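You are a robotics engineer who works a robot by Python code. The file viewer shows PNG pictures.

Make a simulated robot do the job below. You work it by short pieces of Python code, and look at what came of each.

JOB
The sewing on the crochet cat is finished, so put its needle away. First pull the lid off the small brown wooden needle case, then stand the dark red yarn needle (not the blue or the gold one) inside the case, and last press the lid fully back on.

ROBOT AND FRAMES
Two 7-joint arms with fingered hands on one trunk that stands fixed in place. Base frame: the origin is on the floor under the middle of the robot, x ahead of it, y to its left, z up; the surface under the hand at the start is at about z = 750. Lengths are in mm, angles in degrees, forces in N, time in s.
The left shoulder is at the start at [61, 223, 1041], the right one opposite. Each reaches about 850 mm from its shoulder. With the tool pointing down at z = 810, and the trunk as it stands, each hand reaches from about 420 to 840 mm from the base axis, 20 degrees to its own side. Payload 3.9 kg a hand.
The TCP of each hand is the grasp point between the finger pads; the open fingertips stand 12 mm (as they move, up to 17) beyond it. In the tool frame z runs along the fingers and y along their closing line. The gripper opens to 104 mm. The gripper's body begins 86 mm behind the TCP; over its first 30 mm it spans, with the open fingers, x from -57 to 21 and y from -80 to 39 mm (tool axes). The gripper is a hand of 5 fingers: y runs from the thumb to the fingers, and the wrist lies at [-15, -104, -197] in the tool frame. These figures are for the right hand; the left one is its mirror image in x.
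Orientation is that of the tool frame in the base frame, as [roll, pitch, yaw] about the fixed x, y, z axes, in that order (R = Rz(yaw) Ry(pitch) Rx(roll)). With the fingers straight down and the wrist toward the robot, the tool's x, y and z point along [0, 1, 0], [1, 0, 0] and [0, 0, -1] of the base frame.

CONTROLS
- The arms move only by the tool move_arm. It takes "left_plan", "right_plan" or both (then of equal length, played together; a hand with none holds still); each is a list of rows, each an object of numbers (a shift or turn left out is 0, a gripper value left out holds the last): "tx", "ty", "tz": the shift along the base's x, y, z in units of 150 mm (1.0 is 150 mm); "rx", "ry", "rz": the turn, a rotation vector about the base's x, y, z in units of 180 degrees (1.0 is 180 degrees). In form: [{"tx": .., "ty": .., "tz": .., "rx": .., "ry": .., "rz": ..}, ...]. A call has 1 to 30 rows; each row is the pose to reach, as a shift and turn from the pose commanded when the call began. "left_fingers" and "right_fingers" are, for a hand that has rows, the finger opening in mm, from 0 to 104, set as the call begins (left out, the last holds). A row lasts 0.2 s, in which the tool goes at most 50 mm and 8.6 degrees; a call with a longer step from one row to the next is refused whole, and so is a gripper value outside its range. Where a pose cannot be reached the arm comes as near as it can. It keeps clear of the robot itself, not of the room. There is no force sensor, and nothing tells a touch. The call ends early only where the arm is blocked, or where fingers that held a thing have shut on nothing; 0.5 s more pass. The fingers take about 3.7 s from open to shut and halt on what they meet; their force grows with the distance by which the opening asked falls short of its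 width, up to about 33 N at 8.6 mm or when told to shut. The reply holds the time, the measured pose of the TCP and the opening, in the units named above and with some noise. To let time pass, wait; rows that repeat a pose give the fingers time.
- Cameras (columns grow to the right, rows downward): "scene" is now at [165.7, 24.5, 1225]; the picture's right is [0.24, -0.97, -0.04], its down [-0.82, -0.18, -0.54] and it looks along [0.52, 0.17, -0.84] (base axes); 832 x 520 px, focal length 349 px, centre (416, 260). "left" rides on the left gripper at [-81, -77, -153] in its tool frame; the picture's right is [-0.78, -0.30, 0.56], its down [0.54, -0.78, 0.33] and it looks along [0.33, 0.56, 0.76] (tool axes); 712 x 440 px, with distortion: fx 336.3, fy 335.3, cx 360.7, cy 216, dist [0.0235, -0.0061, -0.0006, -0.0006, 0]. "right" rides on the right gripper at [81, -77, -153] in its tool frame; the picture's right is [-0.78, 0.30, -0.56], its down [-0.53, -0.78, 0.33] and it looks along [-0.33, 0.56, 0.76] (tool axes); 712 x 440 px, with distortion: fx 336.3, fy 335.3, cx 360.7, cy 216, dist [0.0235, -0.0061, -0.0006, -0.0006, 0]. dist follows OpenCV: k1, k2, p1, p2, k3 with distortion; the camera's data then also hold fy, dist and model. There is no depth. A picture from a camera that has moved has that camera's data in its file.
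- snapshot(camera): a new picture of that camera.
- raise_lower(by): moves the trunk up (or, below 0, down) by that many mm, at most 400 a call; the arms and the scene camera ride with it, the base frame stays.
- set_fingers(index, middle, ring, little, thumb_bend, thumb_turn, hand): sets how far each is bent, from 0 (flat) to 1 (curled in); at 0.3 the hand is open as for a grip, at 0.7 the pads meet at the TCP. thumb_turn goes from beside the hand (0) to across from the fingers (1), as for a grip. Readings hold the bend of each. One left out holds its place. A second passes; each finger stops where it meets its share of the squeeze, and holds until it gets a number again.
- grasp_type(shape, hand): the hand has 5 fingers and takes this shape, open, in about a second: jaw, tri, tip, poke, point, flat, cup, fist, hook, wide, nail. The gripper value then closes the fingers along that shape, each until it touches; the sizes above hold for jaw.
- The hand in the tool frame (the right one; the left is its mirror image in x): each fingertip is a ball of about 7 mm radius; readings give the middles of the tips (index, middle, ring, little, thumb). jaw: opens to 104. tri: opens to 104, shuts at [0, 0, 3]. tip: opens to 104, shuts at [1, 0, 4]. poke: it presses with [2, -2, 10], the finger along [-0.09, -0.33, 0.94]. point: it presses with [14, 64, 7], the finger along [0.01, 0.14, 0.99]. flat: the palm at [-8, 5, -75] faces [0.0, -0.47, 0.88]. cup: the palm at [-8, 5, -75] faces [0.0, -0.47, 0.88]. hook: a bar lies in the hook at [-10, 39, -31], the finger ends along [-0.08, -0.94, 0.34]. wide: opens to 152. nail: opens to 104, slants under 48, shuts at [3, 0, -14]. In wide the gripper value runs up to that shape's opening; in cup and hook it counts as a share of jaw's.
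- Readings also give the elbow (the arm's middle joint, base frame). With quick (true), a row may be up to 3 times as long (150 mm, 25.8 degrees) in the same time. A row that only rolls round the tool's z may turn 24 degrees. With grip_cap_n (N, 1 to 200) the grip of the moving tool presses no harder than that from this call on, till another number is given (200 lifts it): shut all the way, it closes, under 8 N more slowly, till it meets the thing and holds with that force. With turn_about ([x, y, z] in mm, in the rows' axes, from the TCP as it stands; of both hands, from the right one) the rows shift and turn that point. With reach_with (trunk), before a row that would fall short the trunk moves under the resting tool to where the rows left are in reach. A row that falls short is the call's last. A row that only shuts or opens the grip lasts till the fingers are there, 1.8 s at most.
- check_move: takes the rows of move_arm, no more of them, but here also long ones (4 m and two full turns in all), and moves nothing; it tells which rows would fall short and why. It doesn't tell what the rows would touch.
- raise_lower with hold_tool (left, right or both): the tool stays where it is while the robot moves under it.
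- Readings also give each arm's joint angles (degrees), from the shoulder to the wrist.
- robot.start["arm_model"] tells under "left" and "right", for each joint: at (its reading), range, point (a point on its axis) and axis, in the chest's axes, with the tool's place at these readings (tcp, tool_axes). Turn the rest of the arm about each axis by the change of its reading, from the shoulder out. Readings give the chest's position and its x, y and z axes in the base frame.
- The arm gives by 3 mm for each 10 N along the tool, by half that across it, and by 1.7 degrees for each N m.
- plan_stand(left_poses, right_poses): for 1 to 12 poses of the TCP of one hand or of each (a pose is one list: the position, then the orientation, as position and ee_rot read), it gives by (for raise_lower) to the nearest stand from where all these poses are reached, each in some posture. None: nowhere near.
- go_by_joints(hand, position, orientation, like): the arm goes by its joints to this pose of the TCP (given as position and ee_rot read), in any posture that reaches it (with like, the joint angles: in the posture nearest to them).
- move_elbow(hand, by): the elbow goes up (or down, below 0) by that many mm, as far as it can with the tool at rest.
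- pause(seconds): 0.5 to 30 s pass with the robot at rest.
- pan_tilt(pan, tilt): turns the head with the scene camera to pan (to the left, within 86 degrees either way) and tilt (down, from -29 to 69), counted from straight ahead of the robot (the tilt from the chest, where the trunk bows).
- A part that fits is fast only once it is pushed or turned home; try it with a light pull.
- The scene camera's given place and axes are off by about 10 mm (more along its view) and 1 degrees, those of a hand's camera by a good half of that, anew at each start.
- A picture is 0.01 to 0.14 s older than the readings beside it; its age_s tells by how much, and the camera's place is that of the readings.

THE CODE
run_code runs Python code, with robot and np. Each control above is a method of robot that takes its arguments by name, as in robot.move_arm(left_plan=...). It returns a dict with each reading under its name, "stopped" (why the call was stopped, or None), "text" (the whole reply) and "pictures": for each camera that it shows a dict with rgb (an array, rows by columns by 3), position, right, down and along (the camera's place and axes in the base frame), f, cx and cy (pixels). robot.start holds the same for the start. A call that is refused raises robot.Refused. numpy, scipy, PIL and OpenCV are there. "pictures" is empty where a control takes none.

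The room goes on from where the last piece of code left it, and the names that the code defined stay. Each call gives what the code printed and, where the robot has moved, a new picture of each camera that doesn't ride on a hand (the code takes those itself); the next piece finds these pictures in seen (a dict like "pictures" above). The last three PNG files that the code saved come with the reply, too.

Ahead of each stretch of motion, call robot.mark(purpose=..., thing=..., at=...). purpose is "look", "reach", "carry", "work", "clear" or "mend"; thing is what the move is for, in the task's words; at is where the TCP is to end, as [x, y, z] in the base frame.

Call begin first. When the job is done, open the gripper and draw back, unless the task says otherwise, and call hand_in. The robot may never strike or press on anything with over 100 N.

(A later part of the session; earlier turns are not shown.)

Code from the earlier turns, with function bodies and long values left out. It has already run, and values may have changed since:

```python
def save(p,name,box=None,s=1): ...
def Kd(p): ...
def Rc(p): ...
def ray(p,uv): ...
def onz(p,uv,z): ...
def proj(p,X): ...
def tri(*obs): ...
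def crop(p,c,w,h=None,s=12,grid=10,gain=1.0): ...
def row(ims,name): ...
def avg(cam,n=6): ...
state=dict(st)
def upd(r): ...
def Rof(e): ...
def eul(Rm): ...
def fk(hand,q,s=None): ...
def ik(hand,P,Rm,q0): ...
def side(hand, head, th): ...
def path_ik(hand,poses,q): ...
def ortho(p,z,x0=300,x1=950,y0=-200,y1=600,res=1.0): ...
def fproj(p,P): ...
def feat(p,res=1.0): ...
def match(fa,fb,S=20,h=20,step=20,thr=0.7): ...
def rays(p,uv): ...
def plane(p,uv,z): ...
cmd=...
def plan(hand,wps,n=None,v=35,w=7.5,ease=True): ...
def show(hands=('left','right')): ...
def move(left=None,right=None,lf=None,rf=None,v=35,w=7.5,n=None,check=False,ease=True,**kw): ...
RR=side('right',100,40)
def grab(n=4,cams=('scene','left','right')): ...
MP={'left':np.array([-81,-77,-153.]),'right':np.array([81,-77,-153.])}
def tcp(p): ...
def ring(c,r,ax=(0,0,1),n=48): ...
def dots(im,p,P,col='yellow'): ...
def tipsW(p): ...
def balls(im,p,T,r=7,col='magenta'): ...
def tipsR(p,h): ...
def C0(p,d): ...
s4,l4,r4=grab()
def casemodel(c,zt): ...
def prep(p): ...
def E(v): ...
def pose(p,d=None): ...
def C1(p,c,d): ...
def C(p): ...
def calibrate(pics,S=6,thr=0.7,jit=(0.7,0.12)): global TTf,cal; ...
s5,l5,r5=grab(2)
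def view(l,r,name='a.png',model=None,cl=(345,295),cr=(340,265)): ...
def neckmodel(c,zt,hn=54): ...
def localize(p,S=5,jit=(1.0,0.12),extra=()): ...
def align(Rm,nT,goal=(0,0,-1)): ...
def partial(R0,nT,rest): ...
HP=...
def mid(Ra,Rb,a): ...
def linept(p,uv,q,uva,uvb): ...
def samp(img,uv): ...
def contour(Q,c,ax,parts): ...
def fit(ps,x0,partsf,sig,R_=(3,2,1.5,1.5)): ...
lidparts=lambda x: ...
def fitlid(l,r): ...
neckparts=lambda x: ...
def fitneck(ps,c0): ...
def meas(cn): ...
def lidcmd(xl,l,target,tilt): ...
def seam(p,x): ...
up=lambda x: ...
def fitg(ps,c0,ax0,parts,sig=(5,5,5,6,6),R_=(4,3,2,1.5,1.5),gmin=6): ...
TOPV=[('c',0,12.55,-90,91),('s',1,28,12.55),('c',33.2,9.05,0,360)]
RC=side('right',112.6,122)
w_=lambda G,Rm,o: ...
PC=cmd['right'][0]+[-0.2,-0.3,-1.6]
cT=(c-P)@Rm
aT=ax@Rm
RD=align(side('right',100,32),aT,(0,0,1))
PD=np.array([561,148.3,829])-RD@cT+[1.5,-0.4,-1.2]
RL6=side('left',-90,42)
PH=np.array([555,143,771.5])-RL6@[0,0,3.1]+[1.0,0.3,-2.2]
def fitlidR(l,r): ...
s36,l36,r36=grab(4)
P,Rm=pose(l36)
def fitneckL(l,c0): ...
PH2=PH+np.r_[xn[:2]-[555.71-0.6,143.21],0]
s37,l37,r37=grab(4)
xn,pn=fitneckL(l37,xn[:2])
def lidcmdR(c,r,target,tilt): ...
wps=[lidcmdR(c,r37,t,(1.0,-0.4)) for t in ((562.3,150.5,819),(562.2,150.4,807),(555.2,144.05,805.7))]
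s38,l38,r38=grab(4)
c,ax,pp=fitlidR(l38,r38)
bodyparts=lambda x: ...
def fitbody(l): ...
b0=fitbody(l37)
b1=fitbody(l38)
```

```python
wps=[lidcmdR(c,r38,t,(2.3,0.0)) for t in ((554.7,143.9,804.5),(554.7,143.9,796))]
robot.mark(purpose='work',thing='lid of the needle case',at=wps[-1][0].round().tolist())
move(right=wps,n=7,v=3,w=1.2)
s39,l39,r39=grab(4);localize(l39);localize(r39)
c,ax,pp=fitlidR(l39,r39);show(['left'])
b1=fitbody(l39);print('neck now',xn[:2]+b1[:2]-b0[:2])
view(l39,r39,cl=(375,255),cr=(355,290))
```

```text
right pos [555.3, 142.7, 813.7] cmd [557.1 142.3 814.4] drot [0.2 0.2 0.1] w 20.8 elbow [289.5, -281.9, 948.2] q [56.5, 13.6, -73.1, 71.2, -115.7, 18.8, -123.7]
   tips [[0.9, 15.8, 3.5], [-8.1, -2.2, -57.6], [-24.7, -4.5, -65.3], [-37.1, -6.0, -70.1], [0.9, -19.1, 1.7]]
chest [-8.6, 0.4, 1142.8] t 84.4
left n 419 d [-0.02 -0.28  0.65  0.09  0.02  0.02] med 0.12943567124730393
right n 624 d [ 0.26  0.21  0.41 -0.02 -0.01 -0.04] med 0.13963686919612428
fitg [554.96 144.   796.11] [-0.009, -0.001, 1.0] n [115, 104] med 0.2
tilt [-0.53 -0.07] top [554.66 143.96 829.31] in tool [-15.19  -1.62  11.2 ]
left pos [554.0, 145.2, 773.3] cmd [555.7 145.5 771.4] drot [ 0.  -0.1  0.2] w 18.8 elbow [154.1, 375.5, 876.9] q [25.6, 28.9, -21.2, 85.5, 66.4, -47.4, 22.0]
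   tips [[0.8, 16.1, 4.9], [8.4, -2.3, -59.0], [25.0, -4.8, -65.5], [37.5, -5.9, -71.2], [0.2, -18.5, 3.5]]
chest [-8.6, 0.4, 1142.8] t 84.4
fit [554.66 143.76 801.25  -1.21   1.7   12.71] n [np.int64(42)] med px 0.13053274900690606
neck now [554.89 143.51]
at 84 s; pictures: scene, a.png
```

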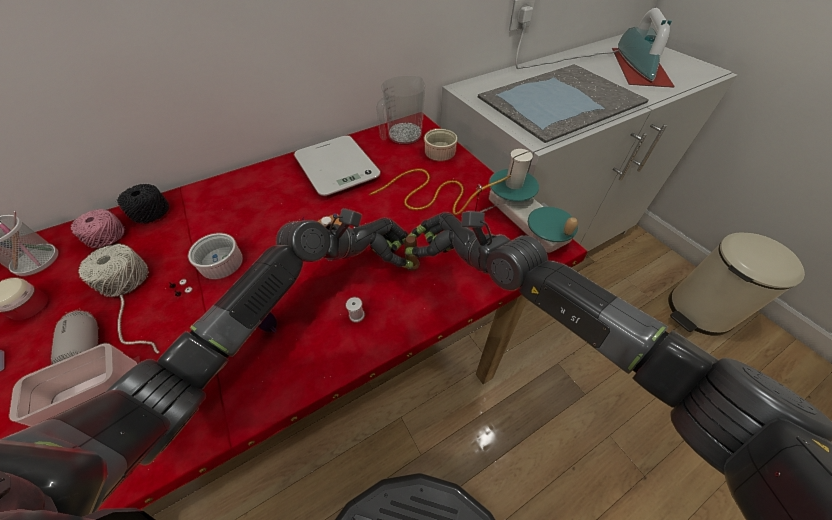

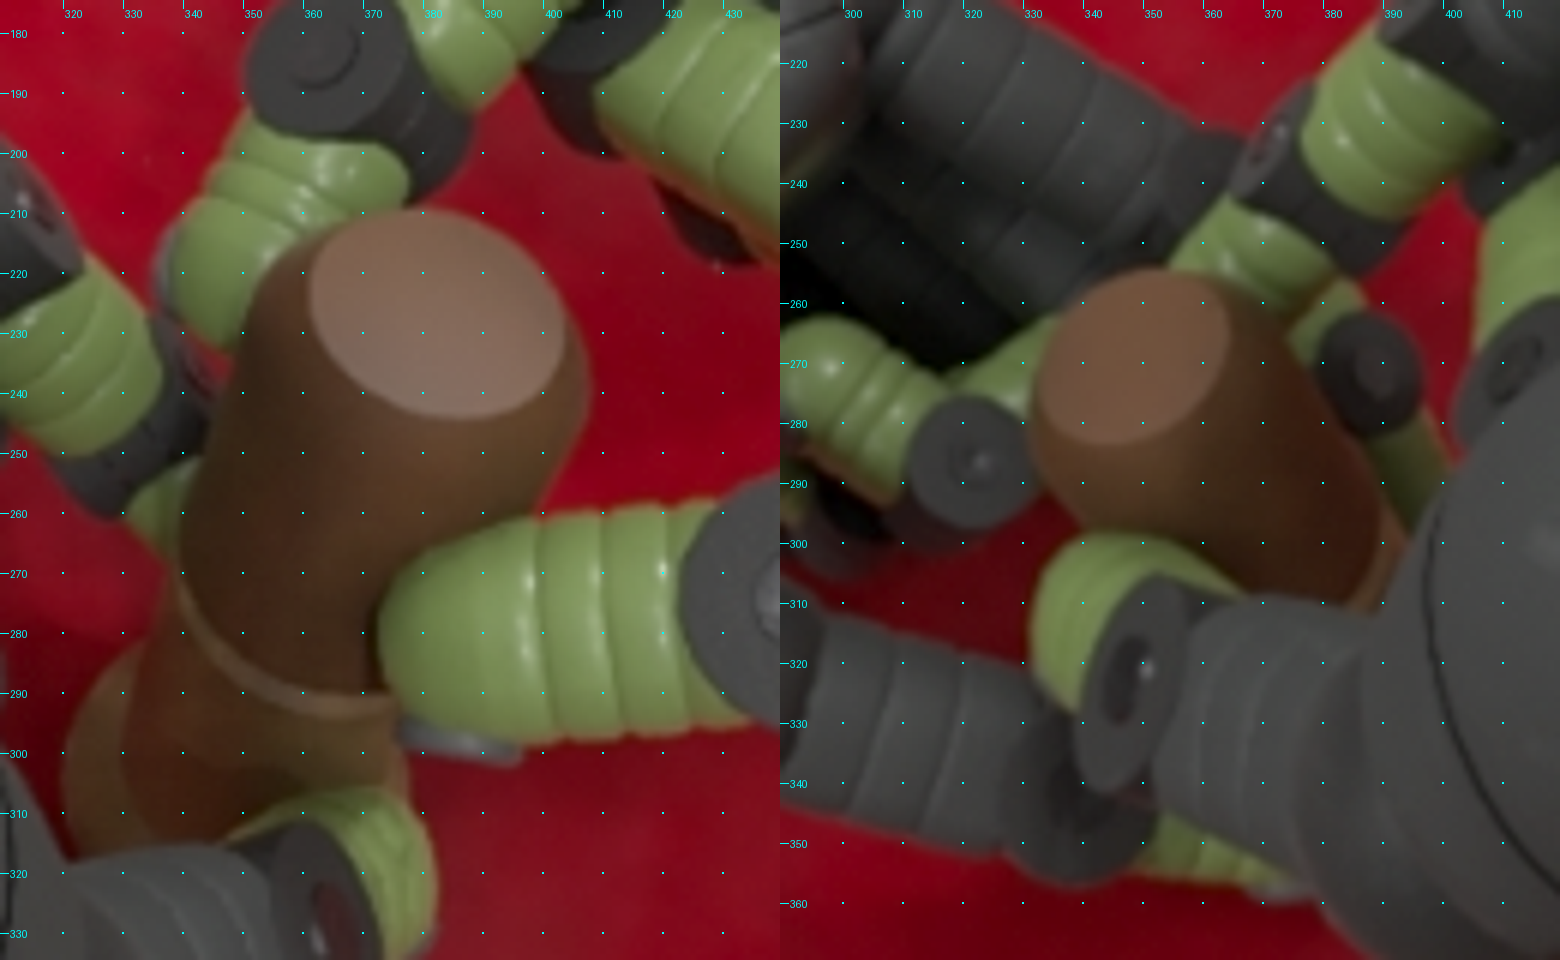

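```python
top=c+33.2*ax;fT=np.array([-0.09,-0.33,0.94]);fT/=np.linalg.norm(fT);pT=np.array([2,-2,10.])
Pl,Rl=pose(l39);LC=Pl+Rl@MP['left'];LW=Pl+Rl@[15,-104,-197];print(LC,LW)
for h in (120,135,150):
    RP=align(side('right',h,90),fT);PP=top-RP@pT
    rc=PP+RP@MP['right'];rw=PP+RP@[-15,-104,-197];print(h,rc,rw,np.linalg.norm(rc-LC),np.linalg.norm(rc-LW),np.linalg.norm(PP+HP@RP.T-LC,axis=1).min())
    path_ik('right',[(PP,RP)],state['right_joint angles'])
    move(right=[(cmd['right'][0]-45*RD[:,2],RD),(PP+[0,-10,45],RP),(PP-[0,0,12],RP)],check=True)
```

```text
[477.46 203.91 936.03] [450.22 300.89 894.4 ]
120 [413.16 137.5  964.85] [429.36  32.37 988.65] 96.8245013593548 181.74537390799784 78.46104075210086
right [555. 141. 839.] [  65.    8.  -79.   83. -160.   50. -121.] err 0.0 elbow [ 318. -250.  987.] wrist [429.  32. 989.]
12 every row is in reach
right fingertips at the last pose, as now bent (base frame): [[567.0, 150.0, 830.0], [541.0, 119.0, 881.0], [547.0, 101.0, 887.0], [550.0, 89.0, 889.0], [537.0, 133.0, 820.0]]
135 [419.65 101.1  964.85] [462.51   3.74 988.65] 121.41584448148767 214.0394552689664 88.55896672491028
right [556. 141. 839.] [  72.   11.  -86.   79. -140.   34. -139.] err 0.0 elbow [ 331. -268. 1019.] wrist [462.   3. 989.]
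13 every row is in reach
right fingertips at the last pose, as now bent (base frame): [[565.0, 153.0, 830.0], [548.0, 117.0, 881.0], [558.0, 101.0, 887.0], [564.0, 90.0, 889.0], [541.0, 130.0, 820.0]]
150 [435.35  67.62 964.85] [501.94 -15.33 988.65] 145.52965888078356 244.12981423741138 83.85108587800529
right [556. 141. 839.] [  89.    9. -112.   72.  -90.   10. -171.] err 5.9 elbow [ 355. -255. 1108.] wrist [495. -14. 989.]
14 every row is in reach
right fingertips at the last pose, as now bent (base frame): [[562.0, 156.0, 830.0], [556.0, 117.0, 881.0], [569.0, 104.0, 887.0], [578.0, 95.0, 889.0], [545.0, 127.0, 820.0]]
at 84 s; pictures: scene
```

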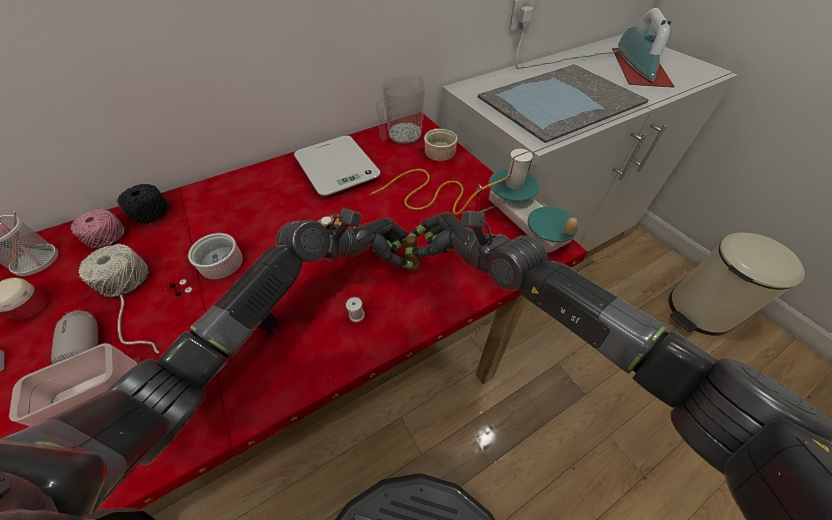

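```python
RP=align(side('right',132,90),fT);PP=top-RP@pT+[1.5,0,-0.5]
Pg,Rg=cmd['right']
robot.mark(purpose='reach',thing='lid of the needle case',at=(PP+[0,0,30]).round().tolist())
move(right=[(Pg,Rg)],n=1,rf=42)
move(right=[(Pg+[2,-10,36],mid(Rg,RP,.12)),(PP+[0,-6,36],mid(Rg,RP,.6)),(PP+[0,0,32],RP)],v=14)
s40,l40,r40=grab(2);view(l40,r40,cl=(385,225),cr=(335,290))
```

```text
right pos [555.4, 142.8, 814.1] cmd [557.1 142.3 814.4] drot [ 0.2  0.2 -0. ] w 43.5 elbow [289.5, -281.9, 948.2] q [56.5, 13.6, -73.0, 71.2, -115.7, 18.8, -123.7]
   tips [[0.3, 27.6, 4.2], [-9.1, -3.8, -48.2], [-24.6, -7.1, -57.6], [-36.5, -8.8, -63.1], [0.1, -28.6, 3.1]]
chest [-8.7, 0.4, 1142.8] t 86.1
right pos [555.1, 141.6, 870.9] cmd [557.1 140.9 870.7] drot [0.4 0.1 0. ] w 43.6 elbow [334.9, -271.4, 1030.7] q [74.1, 12.2, -84.1, 83.7, -141.6, 39.7, -133.8]
   tips [[0.3, 27.6, 4.2], [-9.1, -3.8, -48.2], [-25.2, -6.8, -56.2], [-36.8, -8.5, -61.6], [0.1, -28.6, 3.1]]
chest [-8.6, 0.8, 1142.8] t 88.8
at 89 s; pictures: scene, a.png
```

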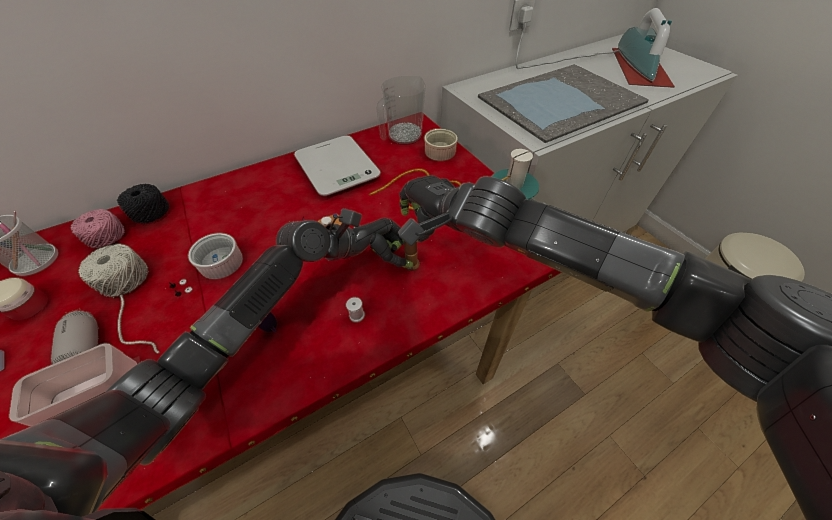

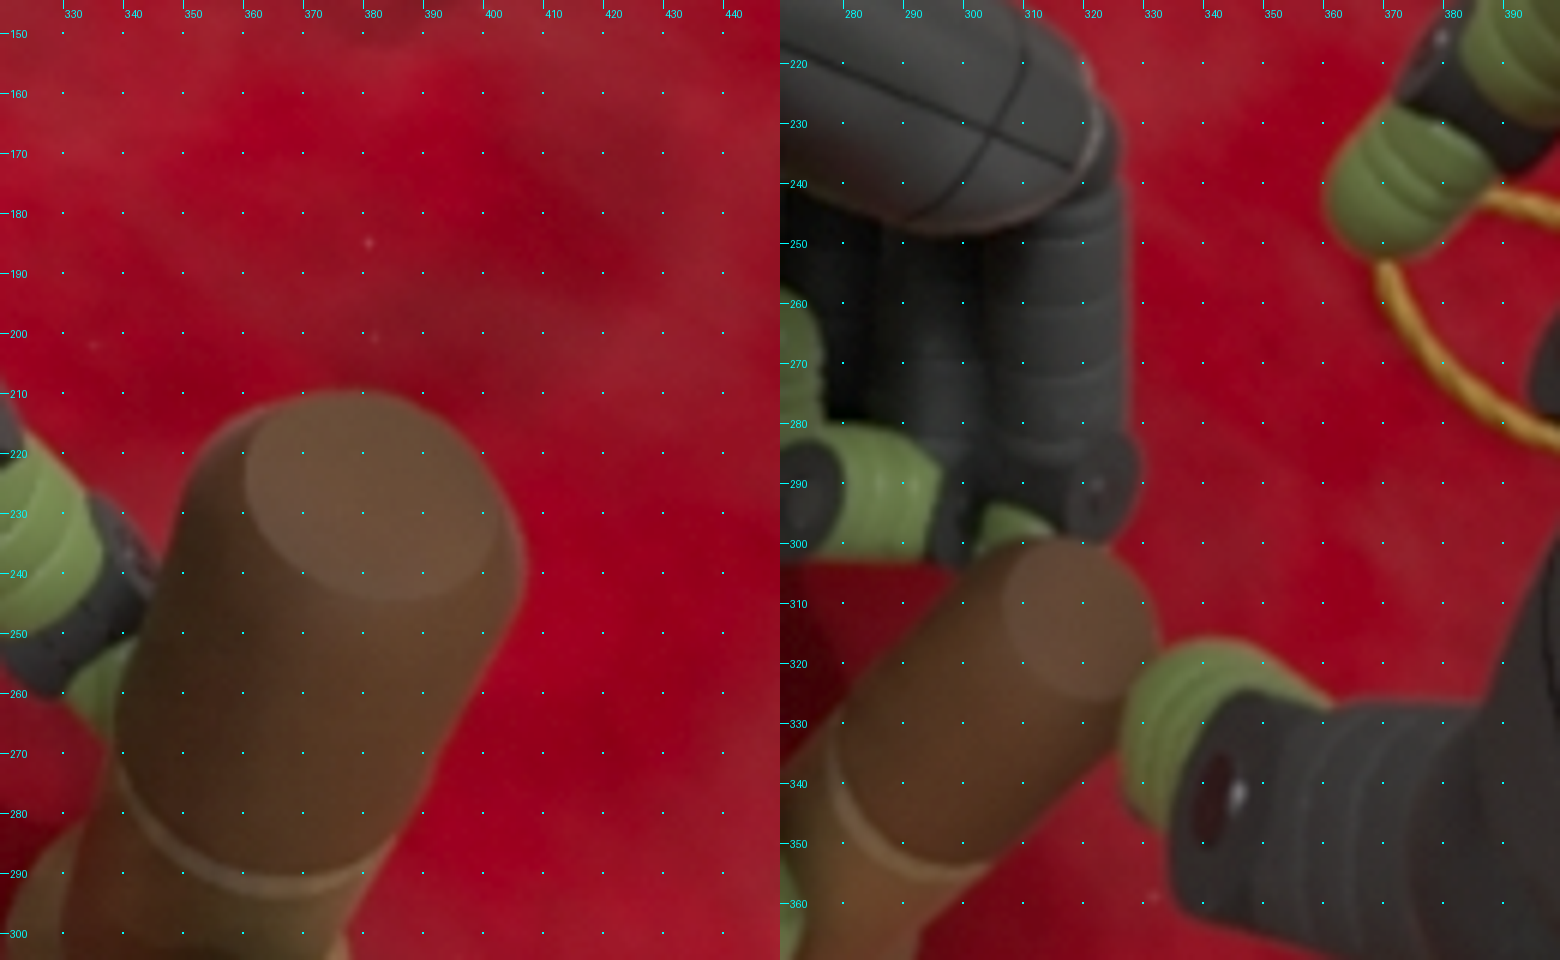

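```python
r=upd(robot.grasp_type(shape='poke',hand='right'));show(['right'])
s41,l41,r41=grab(4);localize(l41);localize(r41)
c,ax,pp=fitg([l41,r41],c,ax,[TOPV,TOPV]);top=c+33.2*ax;print(top)
P,Rm=pose(r41);T=P+np.array(state['right_fingertips'])@Rm.T;print(P,T)
row([balls(crop(l41,(400,170),170,220,s=4,gain=1.3),l41,T),balls(crop(r41,(355,285),170,160,s=6,gain=1.3),r41,T)],'a.png')
```

```text
right pos [555.2, 141.2, 870.7] cmd [557.1 140.9 870.7] drot [0.4 0.1 0. ] w 0.0 elbow [334.9, -271.4, 1030.7] q [74.2, 12.1, -84.1, 83.7, -141.5, 39.7, -133.8]
   tips [[1.5, 5.9, 5.0], [-9.4, -2.8, -44.3], [-24.6, -7.2, -48.3], [-37.1, -8.5, -55.8], [10.9, 1.4, -39.2]]
chest [-8.6, 0.6, 1142.8] t 90.4
left n 554 d [-0.03 -0.24  0.64  0.09  0.02  0.03] med 0.13427284361631564
right n 283 d [-0.57  0.04  0.73  0.03 -0.01  0.09] med 0.17337582018240028
fitg [554.52 144.21 795.88] [0.001, 0.004, 1.0] n [138, 134] med 0.2
[554.57 144.34 829.08]
[555.75 141.17 871.59] [[559.84 147.38 869.  ]
 [552.04 119.6  911.34]
 [558.5  104.63 912.18]
 [564.69  92.53 917.6 ]
 [542.19 138.48 909.88]]
at 90 s; pictures: scene, a.png
```

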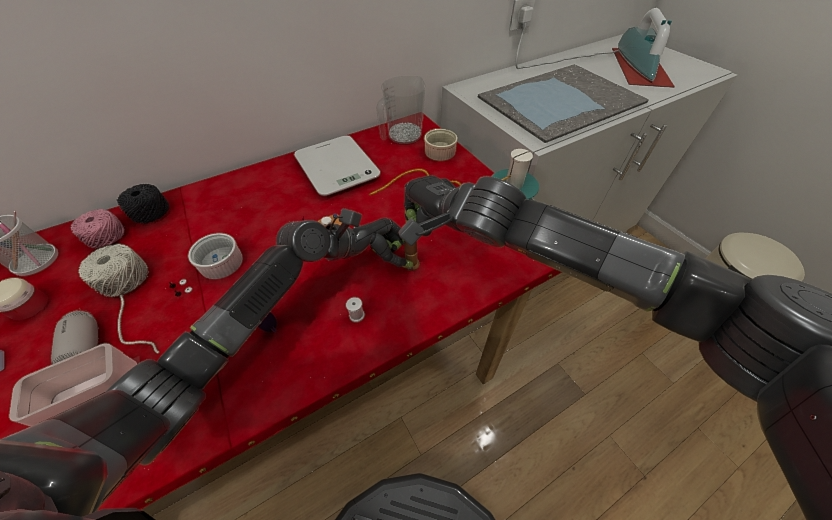

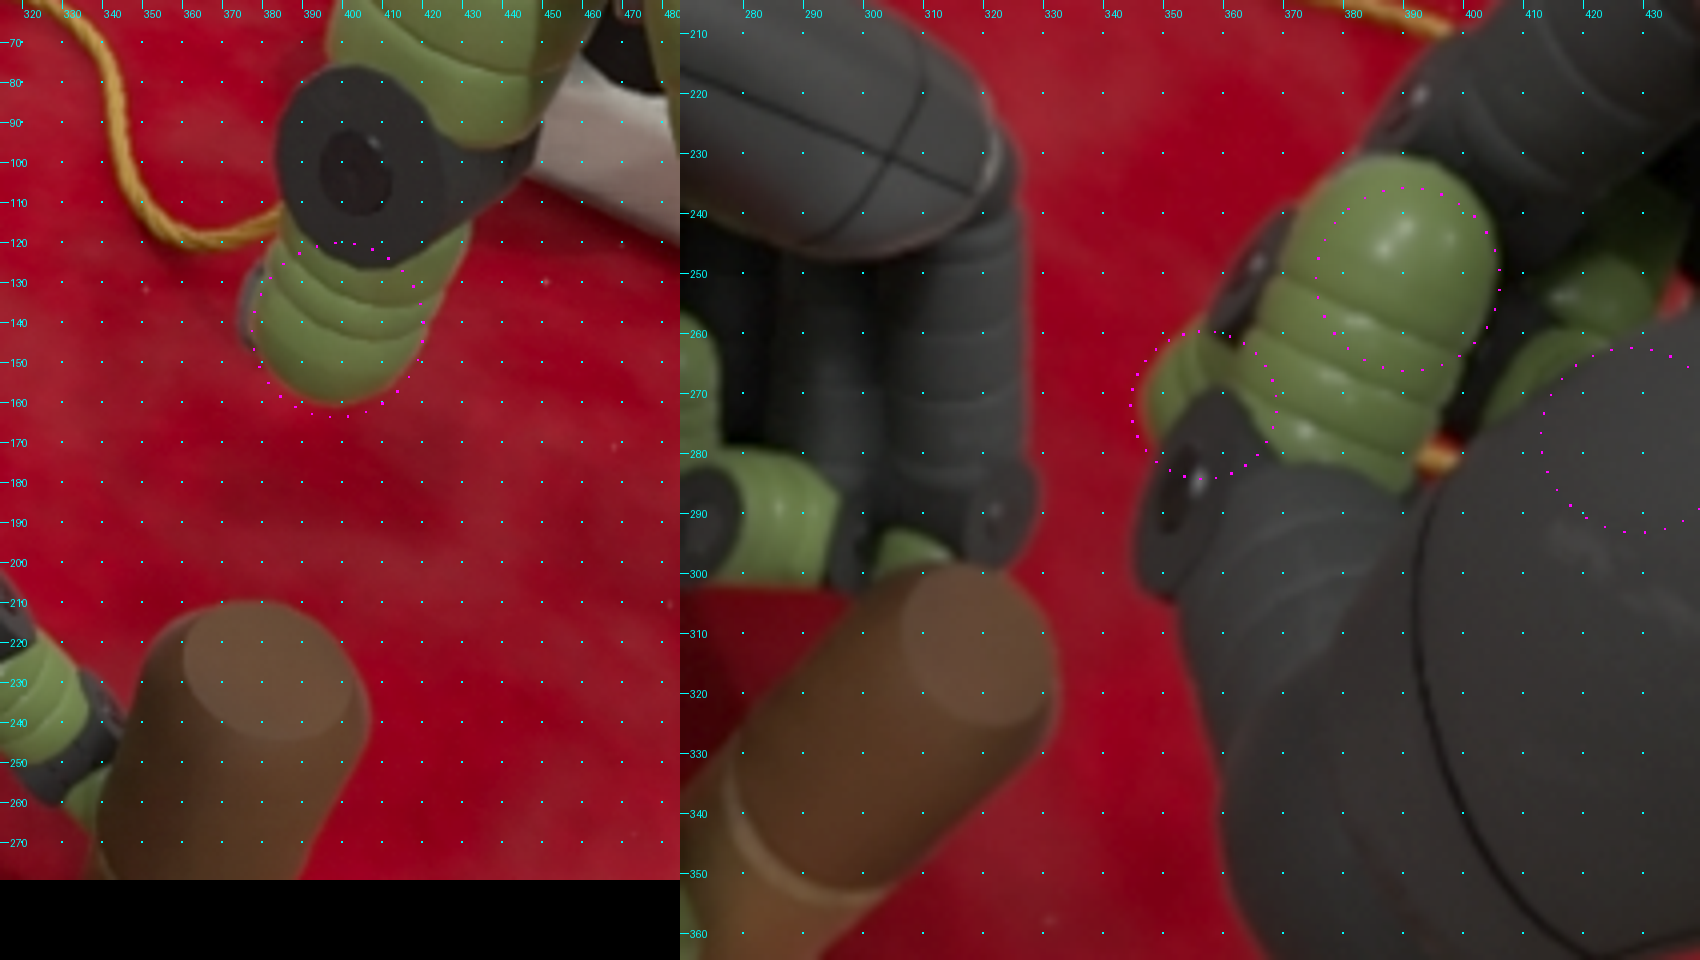

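```python
PT=cmd['right'][0]+[-5.4,-2.9,-33.8]
robot.mark(purpose='work',thing='lid of the needle case',at=(PT-[0,0,6]).round().tolist())
move(right=[(PT+[0,0,12],RP),(PT-[0,0,5.5],RP)],n=9)
def chk():
    global c,ax
    s,l,r=grab(4);localize(l);localize(r)
    BV=[('c',0,12.55,-90,91),('s',1,28,12.55),('c',33.2,9.05,-80,80)]
    c,ax,pp=fitg([l,r],c,ax,[BV,BV],R_=(3,2,1.5,1.5));print('top',c+33.2*ax,'tcp',pose(r)[0])
    seam(l,np.r_[c,np.degrees(ax[:2]),12.5,33.2]);show(['left'])
    view(l,r,cl=(375,245),cr=(335,300));return s,l,r
s42,l42,r42=chk()
```

```text
right pos [549.6, 138.9, 838.1] cmd [551.7 138.  831.4] drot [ 0.6 -0.2  0.2] w 0.0 elbow [327.1, -271.9, 1009.3] q [70.1, 12.1, -84.9, 82.4, -146.4, 36.9, -132.5]
   tips [[1.6, 0.4, 3.2], [-9.3, -2.3, -46.6], [-25.7, -7.1, -55.2], [-36.4, -9.3, -62.0], [6.1, -2.9, -41.0]]
chest [-10.0, 1.0, 1142.3] t 92.7
left n 450 d [-0.11 -0.17  0.53  0.   -0.02  0.06] med 0.1418762362637267
right n 80 d [-0.5   0.72  1.97  0.03 -0.01  0.04] med 0.2610403702658459
fitg [554.61 144.06 794.6 ] [0.011, 0.027, 1.0] n [104, 96] med 0.28
top [554.97 144.95 827.79] tcp [550.09 139.36 837.89]
rise -33.25 peak -35.0 fall -36.25 [30, 29, 29, 29, 29, 29, 31, 33, 36, 40, 44, 48, 51, 53, 55, 55, 55, 55, 54, 52, 49, 47, 44, 41, 39, 38, 37, 37, 37, 37, 37, 37]
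left pos [553.7, 145.3, 773.1] cmd [555.7 145.5 771.4] drot [ 0.2 -0.1  0.2] w 18.6 elbow [152.5, 374.5, 876.9] q [25.7, 28.8, -21.2, 85.3, 66.5, -47.4, 21.8]
   tips [[0.5, 17.0, 4.3], [8.4, -2.3, -59.0], [25.1, -3.7, -65.0], [37.5, -5.9, -71.2], [0.6, -17.1, 2.1]]
chest [-10.0, 1.0, 1142.3] t 92.7
at 93 s; pictures: scene, a.png
```

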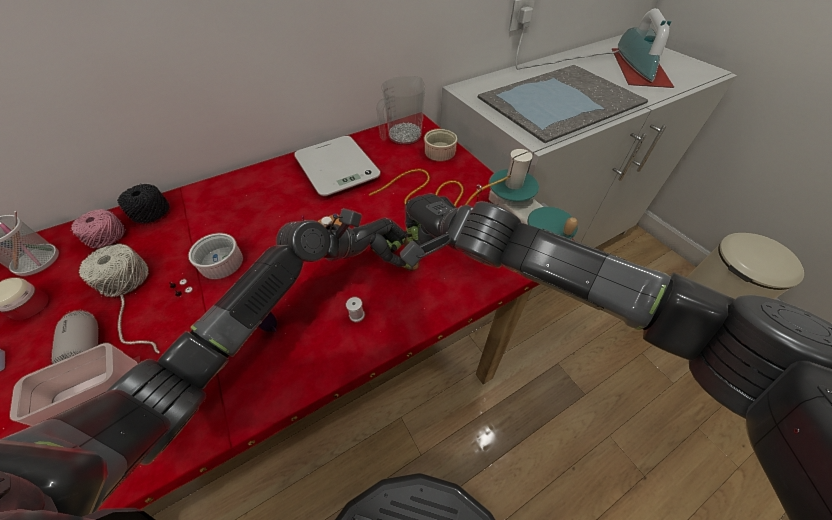

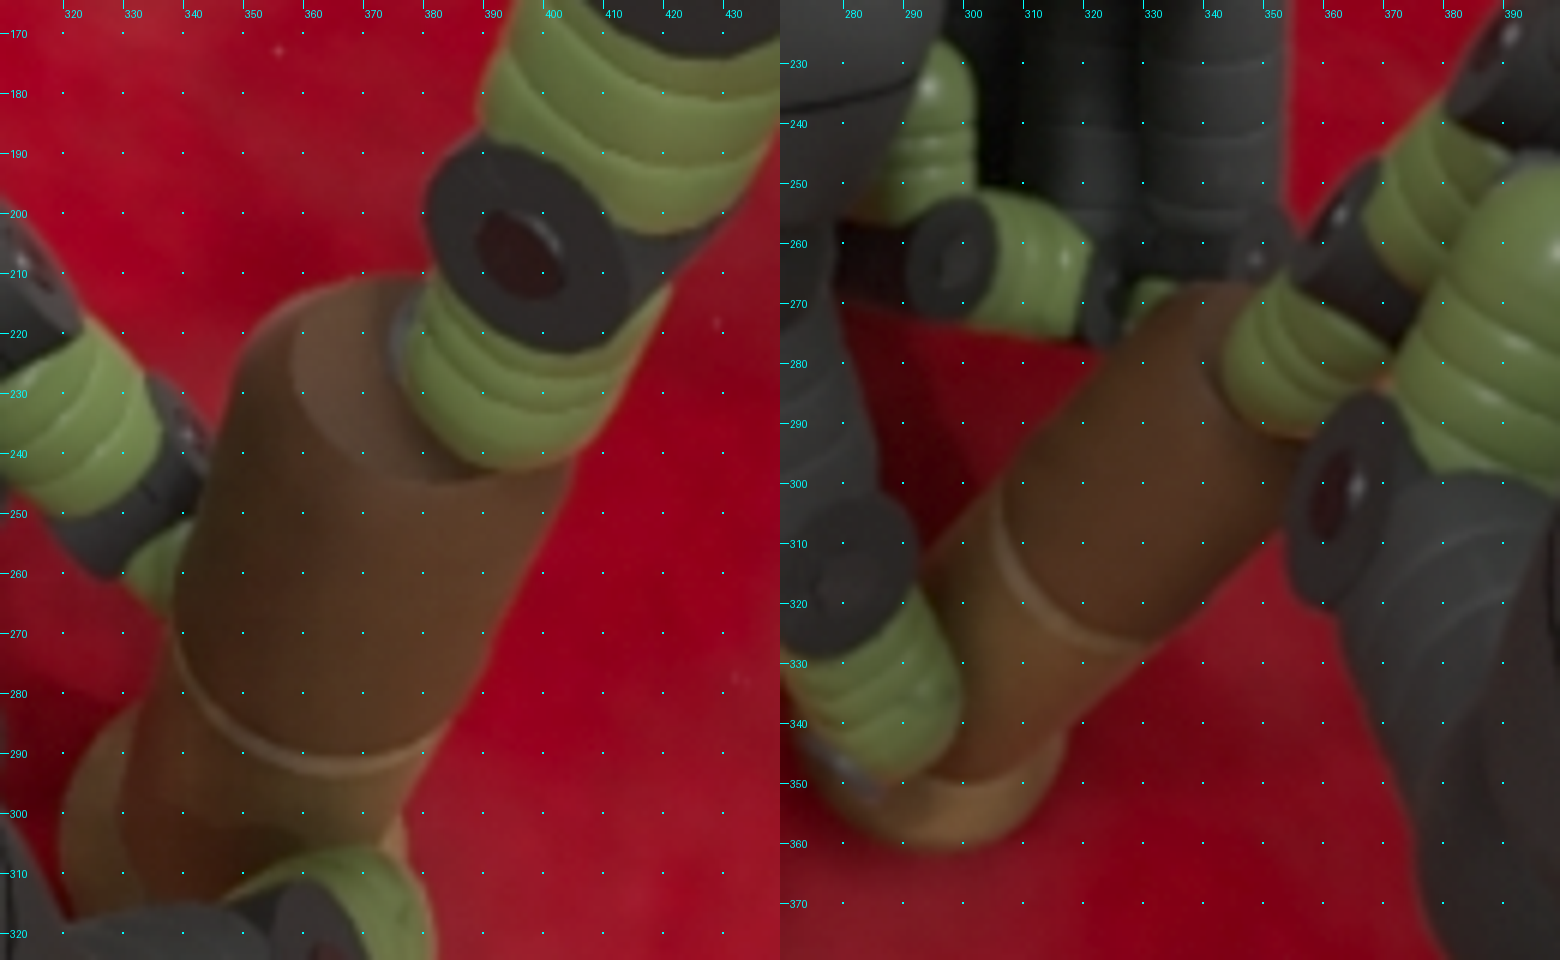

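```python
def seam2(p,c,ax,a0=-40,a1=40):
    Q=C(p);top=c+33.2*ax;hs=np.arange(-30,-40,-.1);img=Q['rgb'].astype(float)
    o=np.array([samp(img,fproj(Q,contour(Q,top,ax,[('c',h,12.5,a0,a1)])[0]))[:,1].mean() for h in hs])
    k=o.argmax();a=hs[:k][np.argmin(abs(o[:k]-(o[k]+o[:10].mean())/2))];b=hs[k:][np.argmin(abs(o[k:]-(o[k]+o[-10:].mean())/2))]
    v=Q['position']-c;el=np.arctan2(v[2],np.hypot(v[0],v[1]))
    print(p['cam'],'elev',round(np.degrees(el)),'edges',round(a,1),round(b,1),'width',round(a-b,1))
for nm,l,r,c0 in (('start',l4,r4,(566.2,169.6,794.3)),('start',l5,r5,(566.6,169.3,794.3)),('loose',l41,r41,(554.5,144.2,795.9)),('now',l42,r42,c)):
    if nm=='now': c_,a_=c,ax
    else: c_,a_,_=fitg([l,r],np.array(c0),[0,0,1],[TOPV,TOPV],R_=(2,1.5,1.5))
    print(nm);seam2(l,c_,a_,-50,0 if l is l5 else 30);seam2(r,c_,a_,-15,50)
row([crop(r4,(352,272),56,s=11,gain=1.7),crop(l41,(362,281),56,s=11,gain=1.7),crop(l42,(362,281),56,s=11,gain=1.7)],'a.png')
```

```text
fitg [565.94 169.66 794.27] [0.005, 0.001, 1.0] n [141, 141] med 0.2
start
left elev 45 edges -33.4 -35.9 width 2.5
right elev 54 edges -33.3 -35.8 width 2.5
fitg [566.59 169.2  794.39] [0.008, 0.006, 1.0] n [128, 134] med 0.2
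start
left elev 46 edges -33.8 -36.1 width 2.3
right elev 54 edges -33.6 -36.0 width 2.4
fitg [554.52 144.21 795.88] [0.002, 0.004, 1.0] n [138, 135] med 0.2
loose
left elev 57 edges -33.3 -36.5 width 3.2
right elev 55 edges -33.3 -37.2 width 3.9
now
left elev 57 edges -33.5 -36.3 width 2.8
right elev 49 edges -33.3 -36.3 width 3.0
at 93 s; pictures: a.png
```

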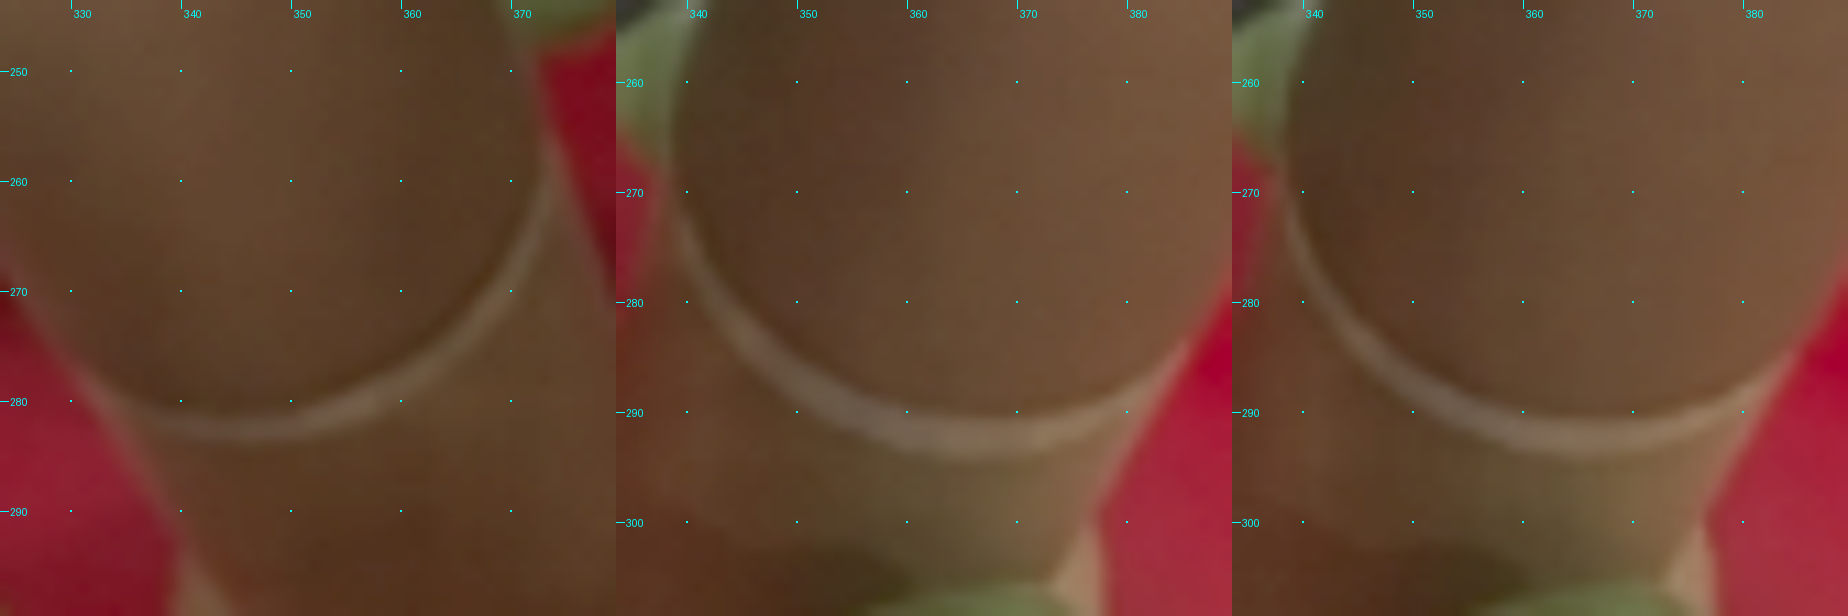

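```python
move(right=[(PT-[0,0,9.5],RP)],n=3)
s43,l43,r43=chk();seam2(l43,c,ax,-50,30);seam2(r43,c,ax,-15,50)
row([crop(r4,(352,272),56,s=11,gain=1.7),crop(l42,(362,281),56,s=11,gain=1.7),crop(l43,(362,281),56,s=11,gain=1.7)],'b.png')
```

```text
right pos [549.3, 138.4, 837.7] cmd [551.7 138.  827.4] drot [ 0.8 -0.5  0.2] w 0.0 elbow [327.2, -272.7, 1009.9] q [69.9, 12.3, -84.8, 82.4, -146.6, 36.4, -132.4]
   tips [[1.6, 0.4, 3.2], [-9.3, -4.2, -46.3], [-25.7, -7.1, -55.2], [-36.4, -9.3, -62.0], [6.1, -2.9, -41.0]]
chest [-10.5, 0.9, 1142.3] t 93.6
left n 441 d [-0.1   0.12  0.76  0.05 -0.05  0.02] med 0.1450374632004099
right n 45 d [-0.83  1.    2.38  0.11 -0.1   0.05] med 0.20085454500535604
fitg [554.48 144.19 794.1 ] [0.01, 0.001, 1.0] n [105, 93] med 0.29
top [554.81 144.24 827.3 ] tcp [549.83 139.12 836.42]
rise -33.0 peak -34.25 fall -35.25 [28, 27, 27, 27, 27, 29, 31, 34, 38, 42, 45, 49, 51, 52, 52, 51, 49, 46, 43, 40, 38, 36, 35, 35, 35, 35, 35, 35, 35, 35, 35, 35]
left pos [553.5, 145.4, 773.3] cmd [555.7 145.5 771.4] drot [ 0.2 -0.1  0.2] w 18.4 elbow [152.5, 374.5, 876.9] q [25.7, 28.8, -21.2, 85.3, 66.5, -47.4, 21.8]
   tips [[0.5, 17.0, 4.3], [8.4, -2.3, -59.0], [25.1, -3.7, -65.0], [37.5, -5.9, -71.2], [0.6, -17.1, 2.1]]
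chest [-10.5, 0.9, 1142.3] t 93.6
left elev 57 edges -33.2 -35.5 width 2.3
right elev 48 edges -33.5 -36.0 width 2.5
at 94 s; pictures: scene, a.png, b.png
```

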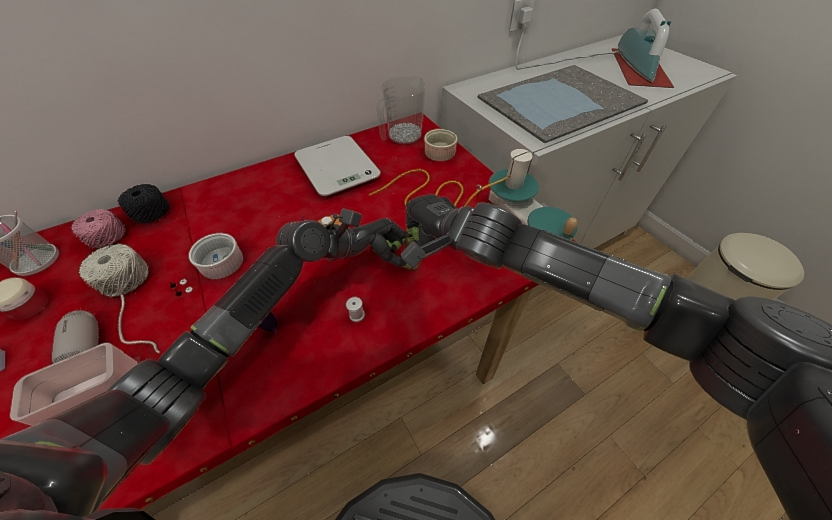

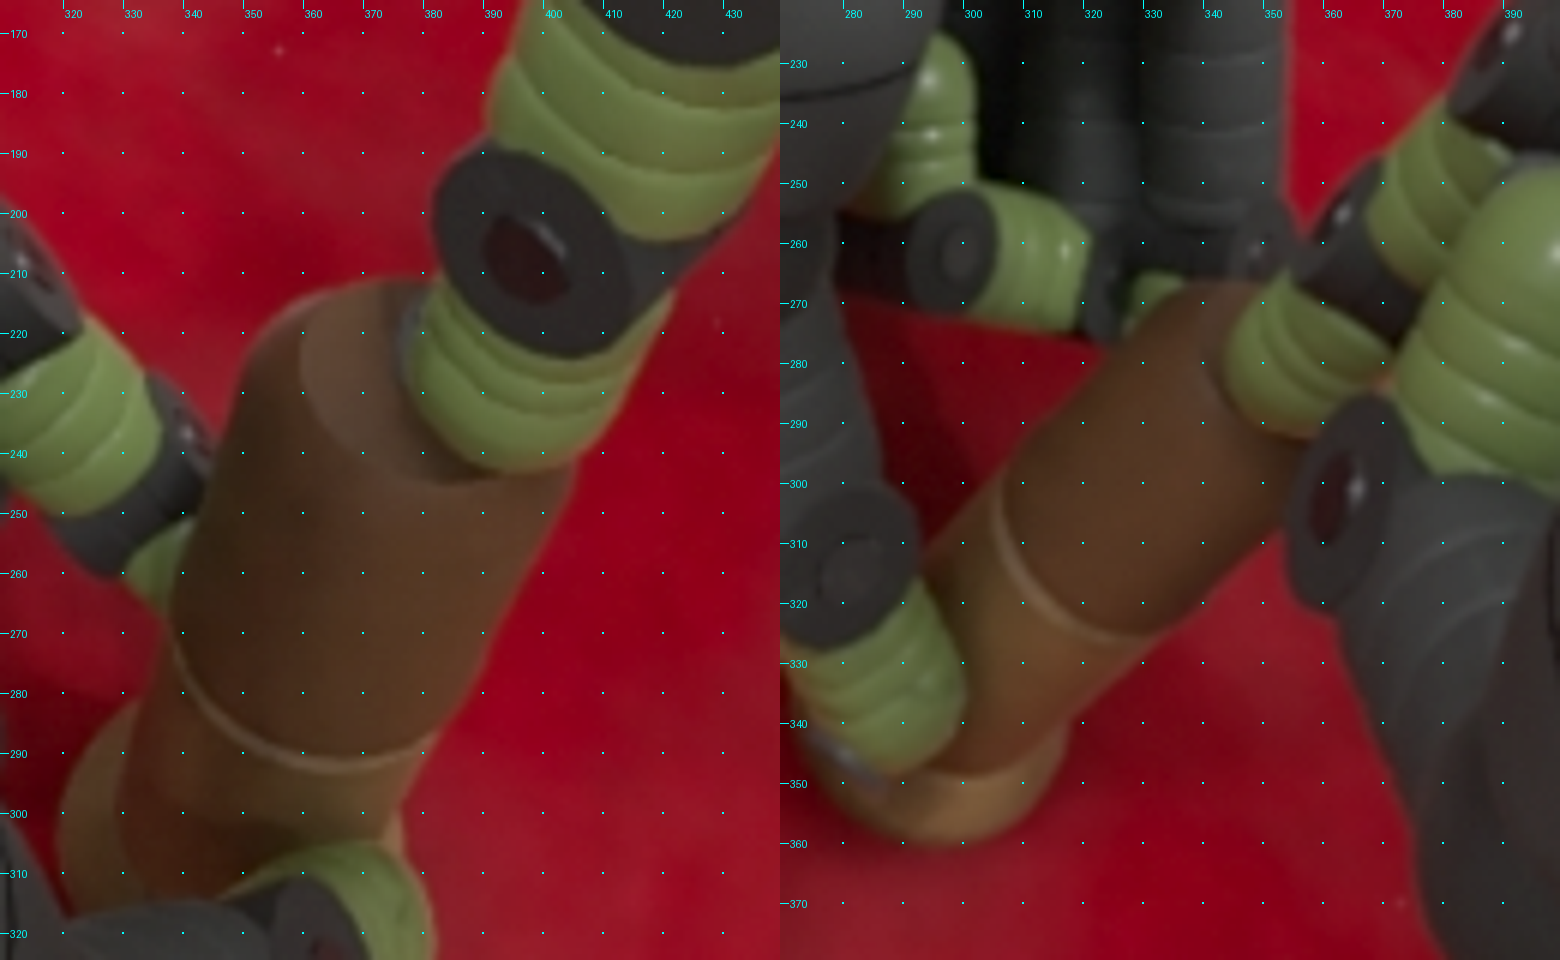

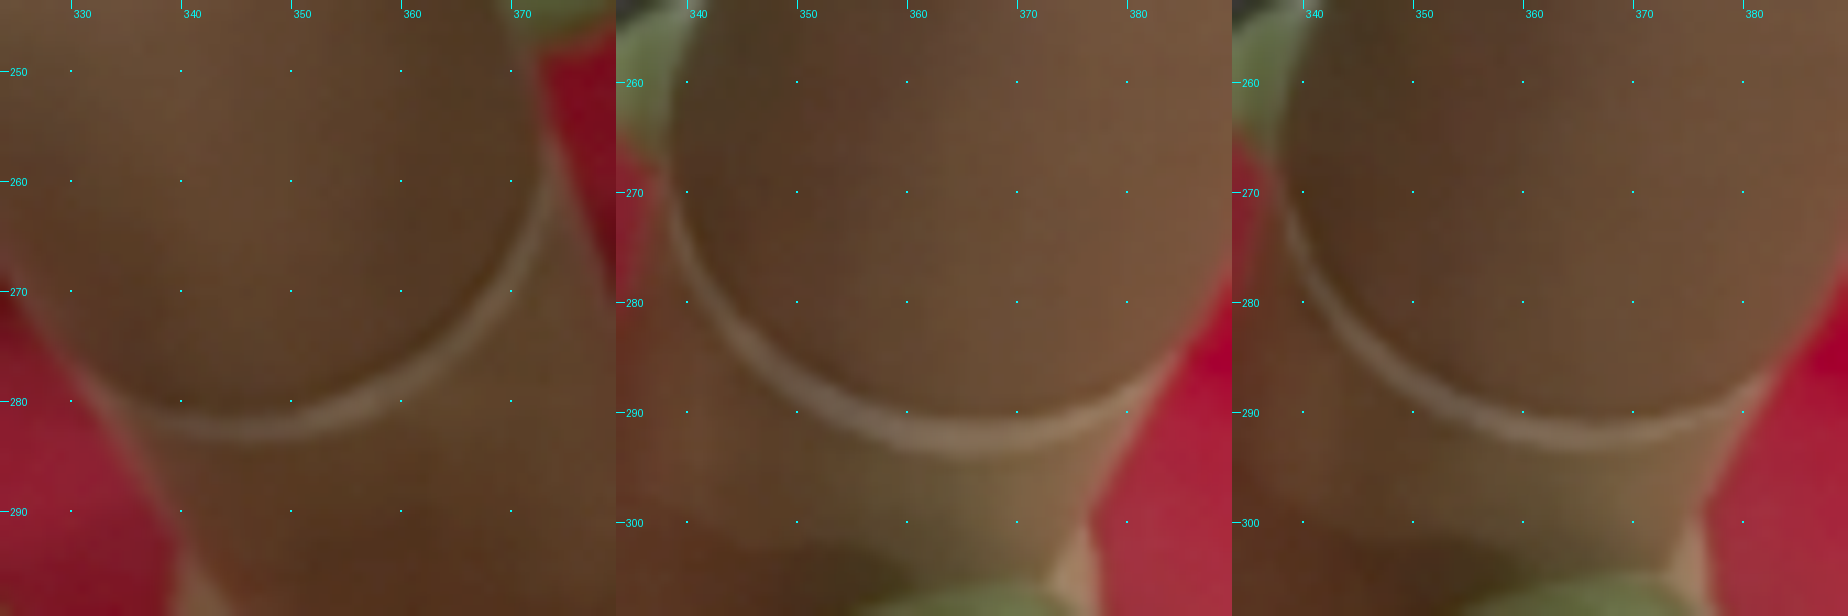

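```python
RE=mid(RP,RR,.45);PE=np.array([560,55,885.])
robot.mark(purpose='clear',thing='lid of the needle case',at=PE.tolist())
move(right=[(PT+[0,0,6],RP)],n=4)
move(right=[(PT+[0,-4,25],RP),(PE,RE)],v=25)
s44,l44,r44=grab(4);localize(l44);localize(r44)
c,ax,pp=fitg([l44,r44],c,ax,[TOPV,TOPV],R_=(3,2,1.5,1.5));print('top',c+33.2*ax)
seam2(l44,c,ax,-50,30);seam2(r44,c,ax,-15,50)
view(l44,r44,cl=(375,255),cr=fproj(C(r44),c)[0])
```

```text
right pos [550.1, 136.3, 843.6] cmd [551.7 138.  842.9] drot [0.3 0.2 0. ] w 0.0 elbow [327.1, -276.9, 1016.4] q [71.1, 12.6, -84.9, 83.5, -145.2, 37.9, -132.6]
   tips [[2.7, -0.1, 3.2], [-9.3, -4.2, -46.3], [-25.7, -7.1, -55.2], [-36.4, -9.3, -62.0], [6.3, -3.9, -40.4]]
chest [-9.4, 0.9, 1141.9] t 94.8
right pos [558.4, 53.5, 886.0] cmd [560.  55. 885.] drot [0.1 0.2 0. ] w 0.0 elbow [313.3, -355.5, 1029.9] q [71.8, 27.2, -79.0, 90.0, -124.2, 34.9, -130.2]
   tips [[2.7, -0.1, 3.2], [-9.3, -4.2, -46.3], [-25.7, -7.1, -55.2], [-36.4, -9.3, -62.0], [5.8, -2.5, -41.1]]
chest [-9.4, 0.4, 1141.9] t 96.4
left n 650 d [-0.1  -0.18  0.74  0.02  0.08 -0.03] med 0.14511178694101545
right n 684 d [-0.2   0.27 -0.08  0.02 -0.06  0.03] med 0.13619978988958792
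fitg [555.42 143.73 794.91] [0.016, 0.009, 1.0] n [140, 136] med 0.2
top [555.94 144.02 828.11]
left elev 57 edges -33.4 -35.7 width 2.3
right elev 55 edges -33.2 -36.5 width 3.3
at 96 s; pictures: scene, a.png
```

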